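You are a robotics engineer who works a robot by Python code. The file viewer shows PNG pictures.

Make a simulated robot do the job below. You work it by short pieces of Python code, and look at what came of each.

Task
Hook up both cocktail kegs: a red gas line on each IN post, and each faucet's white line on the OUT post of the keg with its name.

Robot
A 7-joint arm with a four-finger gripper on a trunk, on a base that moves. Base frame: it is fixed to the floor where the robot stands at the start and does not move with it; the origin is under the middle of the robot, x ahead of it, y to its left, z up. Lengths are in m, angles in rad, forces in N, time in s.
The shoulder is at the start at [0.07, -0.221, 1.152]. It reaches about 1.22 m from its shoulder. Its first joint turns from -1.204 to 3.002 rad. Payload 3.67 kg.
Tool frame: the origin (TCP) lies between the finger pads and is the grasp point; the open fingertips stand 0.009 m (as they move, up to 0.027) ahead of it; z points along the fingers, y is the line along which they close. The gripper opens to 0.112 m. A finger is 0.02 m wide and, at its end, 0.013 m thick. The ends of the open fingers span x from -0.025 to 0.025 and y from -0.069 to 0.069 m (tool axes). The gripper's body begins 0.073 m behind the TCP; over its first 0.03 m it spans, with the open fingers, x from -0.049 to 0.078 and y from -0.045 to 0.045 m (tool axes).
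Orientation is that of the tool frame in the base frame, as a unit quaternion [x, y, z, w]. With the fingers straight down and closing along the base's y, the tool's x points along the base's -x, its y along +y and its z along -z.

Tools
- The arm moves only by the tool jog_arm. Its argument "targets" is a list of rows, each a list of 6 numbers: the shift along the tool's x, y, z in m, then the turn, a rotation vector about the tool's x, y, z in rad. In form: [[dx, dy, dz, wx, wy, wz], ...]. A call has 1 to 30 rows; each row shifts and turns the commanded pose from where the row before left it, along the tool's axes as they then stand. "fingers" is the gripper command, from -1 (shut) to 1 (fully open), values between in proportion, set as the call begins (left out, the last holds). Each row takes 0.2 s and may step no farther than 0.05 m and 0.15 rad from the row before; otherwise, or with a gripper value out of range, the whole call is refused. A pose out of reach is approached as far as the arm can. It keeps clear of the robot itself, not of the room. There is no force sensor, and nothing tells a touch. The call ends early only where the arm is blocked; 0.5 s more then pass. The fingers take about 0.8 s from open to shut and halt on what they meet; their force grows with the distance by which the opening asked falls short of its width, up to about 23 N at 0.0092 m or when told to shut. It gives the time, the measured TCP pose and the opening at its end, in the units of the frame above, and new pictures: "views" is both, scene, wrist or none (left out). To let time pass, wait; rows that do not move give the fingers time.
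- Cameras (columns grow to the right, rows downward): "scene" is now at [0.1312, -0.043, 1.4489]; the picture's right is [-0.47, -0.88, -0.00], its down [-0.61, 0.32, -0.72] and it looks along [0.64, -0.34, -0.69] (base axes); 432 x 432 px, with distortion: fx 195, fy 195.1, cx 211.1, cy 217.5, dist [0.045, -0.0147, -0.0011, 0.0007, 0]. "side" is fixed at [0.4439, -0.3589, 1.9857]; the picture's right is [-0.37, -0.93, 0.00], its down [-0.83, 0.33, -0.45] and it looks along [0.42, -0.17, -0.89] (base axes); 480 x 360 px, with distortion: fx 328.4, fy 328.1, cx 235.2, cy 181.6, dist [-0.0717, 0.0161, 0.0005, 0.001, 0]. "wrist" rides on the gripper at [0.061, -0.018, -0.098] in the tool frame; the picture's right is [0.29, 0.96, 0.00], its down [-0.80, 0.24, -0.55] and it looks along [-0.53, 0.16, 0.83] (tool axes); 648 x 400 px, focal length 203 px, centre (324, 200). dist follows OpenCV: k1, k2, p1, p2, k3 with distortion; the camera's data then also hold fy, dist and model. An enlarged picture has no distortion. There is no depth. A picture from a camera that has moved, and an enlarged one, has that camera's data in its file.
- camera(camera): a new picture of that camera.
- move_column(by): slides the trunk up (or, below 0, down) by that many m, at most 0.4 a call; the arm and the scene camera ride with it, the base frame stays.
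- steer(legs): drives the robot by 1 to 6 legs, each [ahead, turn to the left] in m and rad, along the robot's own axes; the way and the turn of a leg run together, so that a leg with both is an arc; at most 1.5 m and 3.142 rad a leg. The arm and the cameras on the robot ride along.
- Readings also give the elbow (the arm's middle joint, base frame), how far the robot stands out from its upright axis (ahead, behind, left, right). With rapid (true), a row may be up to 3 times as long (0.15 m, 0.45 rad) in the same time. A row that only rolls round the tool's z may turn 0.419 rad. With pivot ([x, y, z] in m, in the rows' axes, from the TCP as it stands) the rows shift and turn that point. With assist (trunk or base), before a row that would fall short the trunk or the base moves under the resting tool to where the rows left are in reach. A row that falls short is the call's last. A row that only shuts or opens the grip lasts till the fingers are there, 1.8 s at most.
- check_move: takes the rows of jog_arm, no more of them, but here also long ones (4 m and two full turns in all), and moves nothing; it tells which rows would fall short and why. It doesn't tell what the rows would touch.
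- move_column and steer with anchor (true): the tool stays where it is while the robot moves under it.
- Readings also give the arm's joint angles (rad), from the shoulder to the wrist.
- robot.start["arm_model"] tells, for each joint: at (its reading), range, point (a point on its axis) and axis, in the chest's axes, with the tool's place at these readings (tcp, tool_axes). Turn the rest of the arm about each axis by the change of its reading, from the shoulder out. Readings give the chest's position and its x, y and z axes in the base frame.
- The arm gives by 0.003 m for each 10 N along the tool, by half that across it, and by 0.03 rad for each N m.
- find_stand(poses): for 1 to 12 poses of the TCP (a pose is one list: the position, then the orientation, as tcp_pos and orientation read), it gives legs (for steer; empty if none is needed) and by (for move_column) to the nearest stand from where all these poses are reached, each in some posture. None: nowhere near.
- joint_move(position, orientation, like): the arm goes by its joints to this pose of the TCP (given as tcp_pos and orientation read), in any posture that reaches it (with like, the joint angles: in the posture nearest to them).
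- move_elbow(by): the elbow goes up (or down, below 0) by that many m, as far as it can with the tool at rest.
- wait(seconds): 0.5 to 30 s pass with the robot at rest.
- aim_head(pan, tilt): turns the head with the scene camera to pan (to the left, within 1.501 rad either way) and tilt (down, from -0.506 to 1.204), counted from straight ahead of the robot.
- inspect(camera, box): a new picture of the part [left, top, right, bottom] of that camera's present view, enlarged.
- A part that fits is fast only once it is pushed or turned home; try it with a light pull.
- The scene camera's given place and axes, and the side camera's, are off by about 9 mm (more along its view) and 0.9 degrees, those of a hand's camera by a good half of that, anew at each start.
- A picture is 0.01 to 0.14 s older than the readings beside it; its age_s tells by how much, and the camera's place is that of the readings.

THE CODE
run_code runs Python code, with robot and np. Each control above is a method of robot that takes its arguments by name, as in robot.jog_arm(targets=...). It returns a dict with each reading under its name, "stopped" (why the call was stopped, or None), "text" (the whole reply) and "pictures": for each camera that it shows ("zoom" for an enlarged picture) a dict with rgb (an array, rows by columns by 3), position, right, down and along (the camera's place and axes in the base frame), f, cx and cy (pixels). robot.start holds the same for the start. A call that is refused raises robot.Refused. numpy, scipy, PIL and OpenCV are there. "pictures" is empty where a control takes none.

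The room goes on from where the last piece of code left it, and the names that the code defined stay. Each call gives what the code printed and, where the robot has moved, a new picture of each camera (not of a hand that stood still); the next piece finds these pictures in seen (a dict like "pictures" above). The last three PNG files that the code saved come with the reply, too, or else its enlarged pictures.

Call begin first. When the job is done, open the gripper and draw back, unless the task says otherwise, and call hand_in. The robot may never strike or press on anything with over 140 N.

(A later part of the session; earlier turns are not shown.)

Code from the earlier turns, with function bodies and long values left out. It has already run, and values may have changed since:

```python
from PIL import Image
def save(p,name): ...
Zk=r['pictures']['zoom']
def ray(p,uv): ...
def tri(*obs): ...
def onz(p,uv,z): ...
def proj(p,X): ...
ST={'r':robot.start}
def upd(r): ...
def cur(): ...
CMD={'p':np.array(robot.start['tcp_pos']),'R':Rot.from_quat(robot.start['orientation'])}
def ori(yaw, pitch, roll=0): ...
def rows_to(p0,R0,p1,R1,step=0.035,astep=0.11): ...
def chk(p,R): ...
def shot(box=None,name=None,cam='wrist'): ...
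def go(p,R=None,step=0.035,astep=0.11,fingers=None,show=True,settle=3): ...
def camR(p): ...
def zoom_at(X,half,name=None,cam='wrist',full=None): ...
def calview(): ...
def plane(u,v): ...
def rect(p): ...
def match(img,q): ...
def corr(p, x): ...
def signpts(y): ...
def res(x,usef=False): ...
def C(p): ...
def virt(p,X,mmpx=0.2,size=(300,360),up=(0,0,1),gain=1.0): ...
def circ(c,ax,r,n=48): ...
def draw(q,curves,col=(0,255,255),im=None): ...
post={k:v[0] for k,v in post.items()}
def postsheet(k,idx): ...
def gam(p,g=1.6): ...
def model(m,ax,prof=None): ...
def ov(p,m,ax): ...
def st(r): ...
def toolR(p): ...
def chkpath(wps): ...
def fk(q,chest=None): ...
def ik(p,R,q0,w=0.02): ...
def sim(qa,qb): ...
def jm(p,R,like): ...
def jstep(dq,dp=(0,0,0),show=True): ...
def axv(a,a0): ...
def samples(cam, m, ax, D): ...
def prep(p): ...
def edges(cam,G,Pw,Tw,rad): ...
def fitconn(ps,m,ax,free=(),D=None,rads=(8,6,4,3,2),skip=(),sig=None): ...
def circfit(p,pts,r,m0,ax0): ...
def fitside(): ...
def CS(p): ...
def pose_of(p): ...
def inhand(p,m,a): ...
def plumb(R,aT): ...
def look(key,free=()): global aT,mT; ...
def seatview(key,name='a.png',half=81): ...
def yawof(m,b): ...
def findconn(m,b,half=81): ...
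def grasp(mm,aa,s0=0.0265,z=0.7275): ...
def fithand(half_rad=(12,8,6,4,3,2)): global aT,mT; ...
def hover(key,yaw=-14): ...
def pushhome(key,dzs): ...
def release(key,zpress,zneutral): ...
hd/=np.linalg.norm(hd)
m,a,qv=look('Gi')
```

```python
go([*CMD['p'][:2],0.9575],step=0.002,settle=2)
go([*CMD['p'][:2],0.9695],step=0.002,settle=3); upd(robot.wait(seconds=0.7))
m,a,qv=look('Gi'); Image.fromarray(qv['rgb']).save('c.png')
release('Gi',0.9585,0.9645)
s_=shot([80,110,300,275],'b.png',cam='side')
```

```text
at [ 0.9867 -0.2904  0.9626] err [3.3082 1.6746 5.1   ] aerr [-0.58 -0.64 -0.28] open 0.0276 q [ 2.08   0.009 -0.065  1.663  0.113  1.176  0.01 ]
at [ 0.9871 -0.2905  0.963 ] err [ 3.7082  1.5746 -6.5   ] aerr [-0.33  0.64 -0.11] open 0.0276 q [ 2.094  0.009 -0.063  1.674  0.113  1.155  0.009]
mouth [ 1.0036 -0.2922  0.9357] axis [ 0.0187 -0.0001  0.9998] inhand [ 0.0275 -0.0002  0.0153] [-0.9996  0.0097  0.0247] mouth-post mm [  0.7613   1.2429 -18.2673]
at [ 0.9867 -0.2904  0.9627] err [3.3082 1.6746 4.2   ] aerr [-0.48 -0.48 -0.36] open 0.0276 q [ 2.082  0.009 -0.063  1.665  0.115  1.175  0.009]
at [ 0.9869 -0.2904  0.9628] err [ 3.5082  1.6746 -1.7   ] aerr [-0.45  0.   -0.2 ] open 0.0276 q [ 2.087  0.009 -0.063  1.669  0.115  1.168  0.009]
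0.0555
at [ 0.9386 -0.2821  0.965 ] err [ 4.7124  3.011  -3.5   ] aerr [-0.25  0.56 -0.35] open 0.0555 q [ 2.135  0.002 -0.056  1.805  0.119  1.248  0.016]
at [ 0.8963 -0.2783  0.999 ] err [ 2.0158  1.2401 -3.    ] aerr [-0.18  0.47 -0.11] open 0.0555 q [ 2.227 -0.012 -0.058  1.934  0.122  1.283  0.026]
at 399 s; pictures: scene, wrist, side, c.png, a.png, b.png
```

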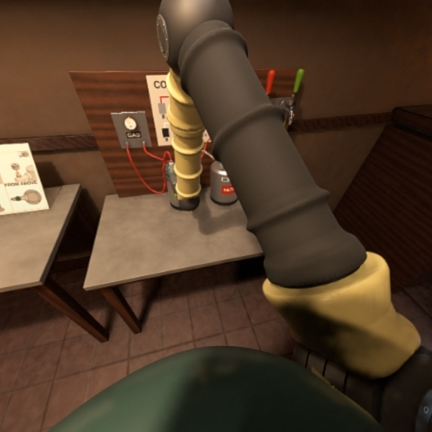

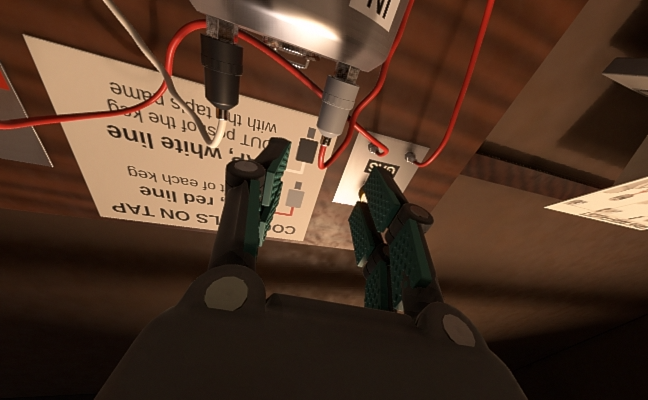

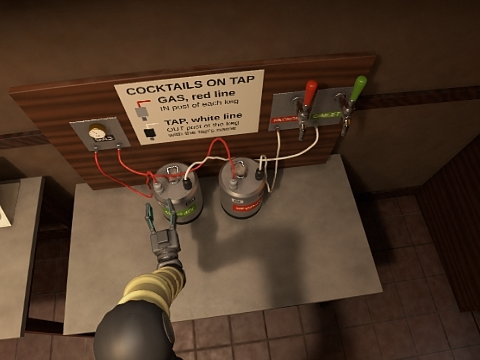

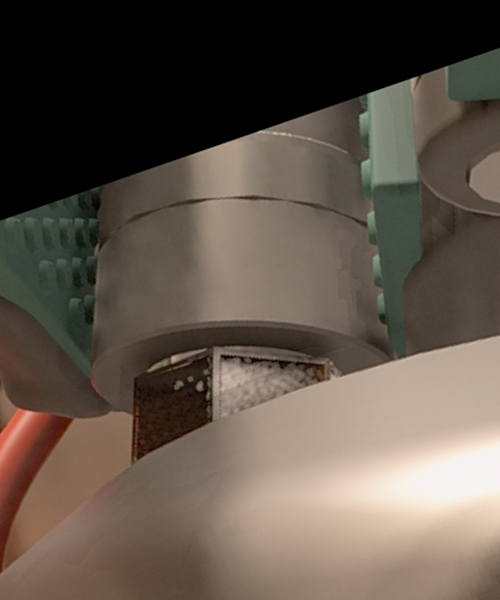

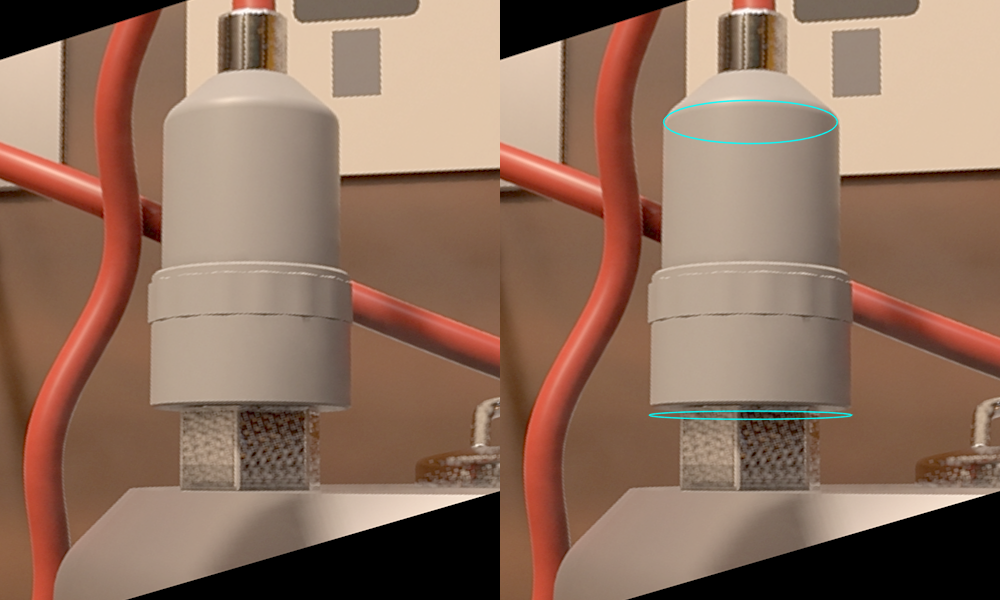

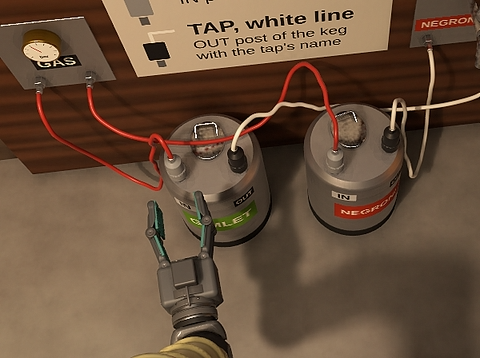

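```python
go([0.80,-0.32,1.0],ori(-14,80))
go([0.76,-0.42,0.975],ori(-14,75),fingers=1.0); upd(robot.wait(seconds=3.0))
f=shot(); ims=[]
for k in ('Gi','Go','Ni','No'):
    B=zoom_at(post[k]-[0,0,0.005],54,full=C(f)); ims.append(virt(C(B),post[k]-[0,0,0.003],0.2,(300,400),gain=1.8)['rgb'])
Image.fromarray(np.hstack(ims)).save('a.png')
go([0.62,-0.45,1.06],ori(-14,70)); upd(robot.wait(seconds=2.0))
s_=shot([80,70,380,250],'b.png',cam='side')
z2=shot([140,145,280,235],cam='side')
Image.fromarray(np.hstack([Zk['rgb'],z2['rgb']])).save('c.png')
print(ST['r']['opening'])
```

```text
at [ 0.8049 -0.32    0.9991] err [ 4.9  0.  -0.9] aerr [-0.13  0.32 -0.09] open 0.0555 q [ 2.363  0.014 -0.087  2.159  0.176  1.182  0.01 ]
at [ 0.762  -0.4174  0.9742] err [ 2.   2.6 -0.8] aerr [-0.26  0.35 -0.13] open 0.1119 q [ 2.372  0.157 -0.234  2.199 -0.047  1.143  0.056]
at [ 0.6231 -0.4467  1.0597] err [ 3.1  3.3 -0.3] aerr [-0.15  0.3  -0.16] open 0.1119 q [ 2.697  0.18  -0.422  2.485 -0.236  1.047  0.07 ]
0.1119
at 409 s; pictures: scene, wrist, side, a.png, b.png, c.png
```

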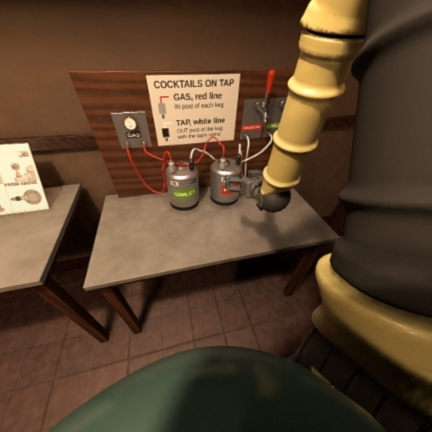

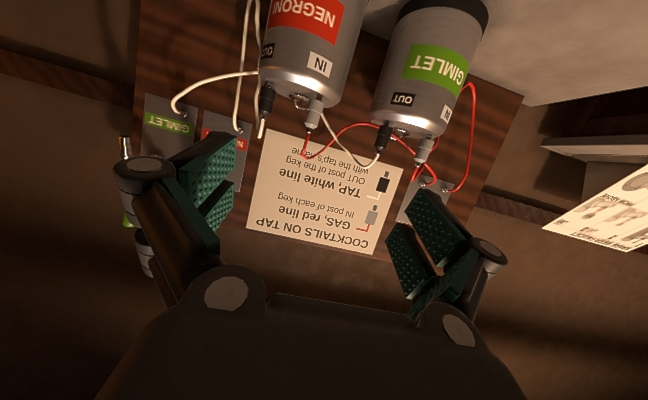

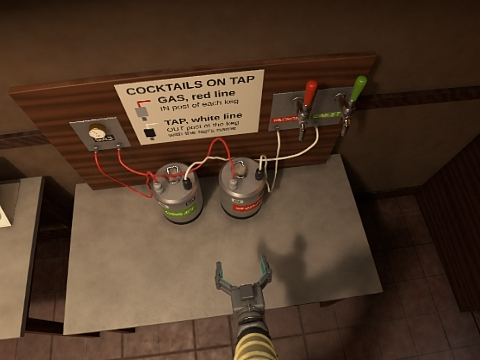

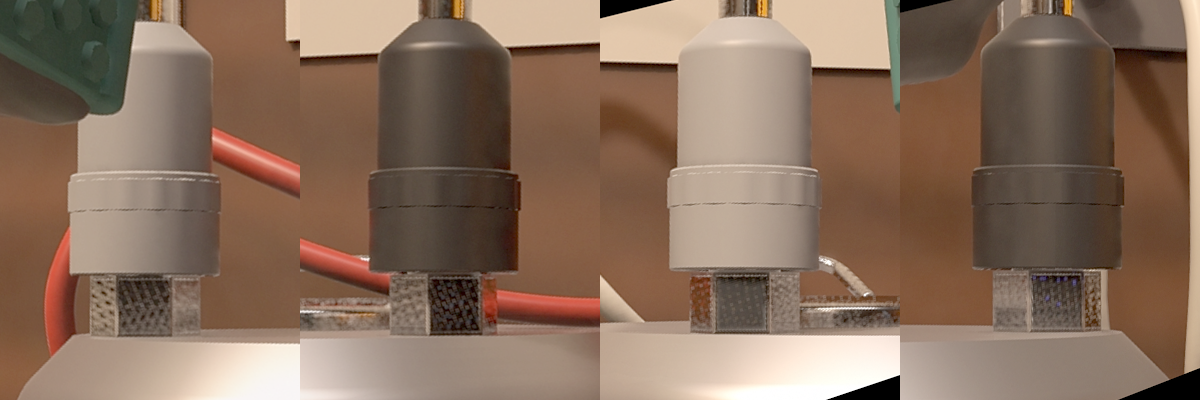

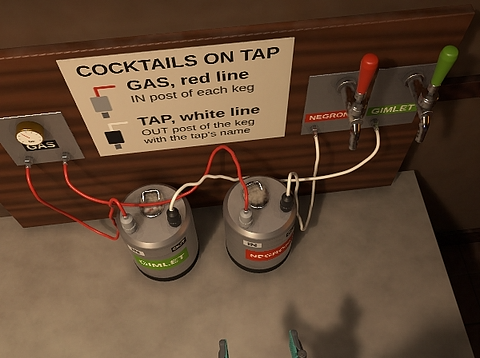

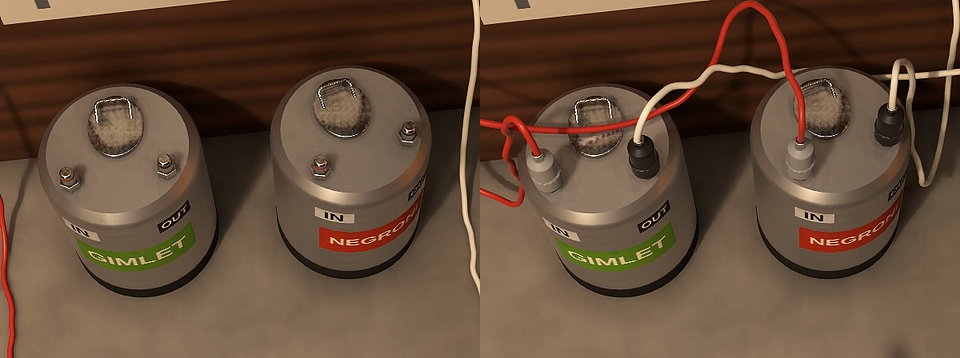

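Request:
hand_in()

```text
Handed in.
```

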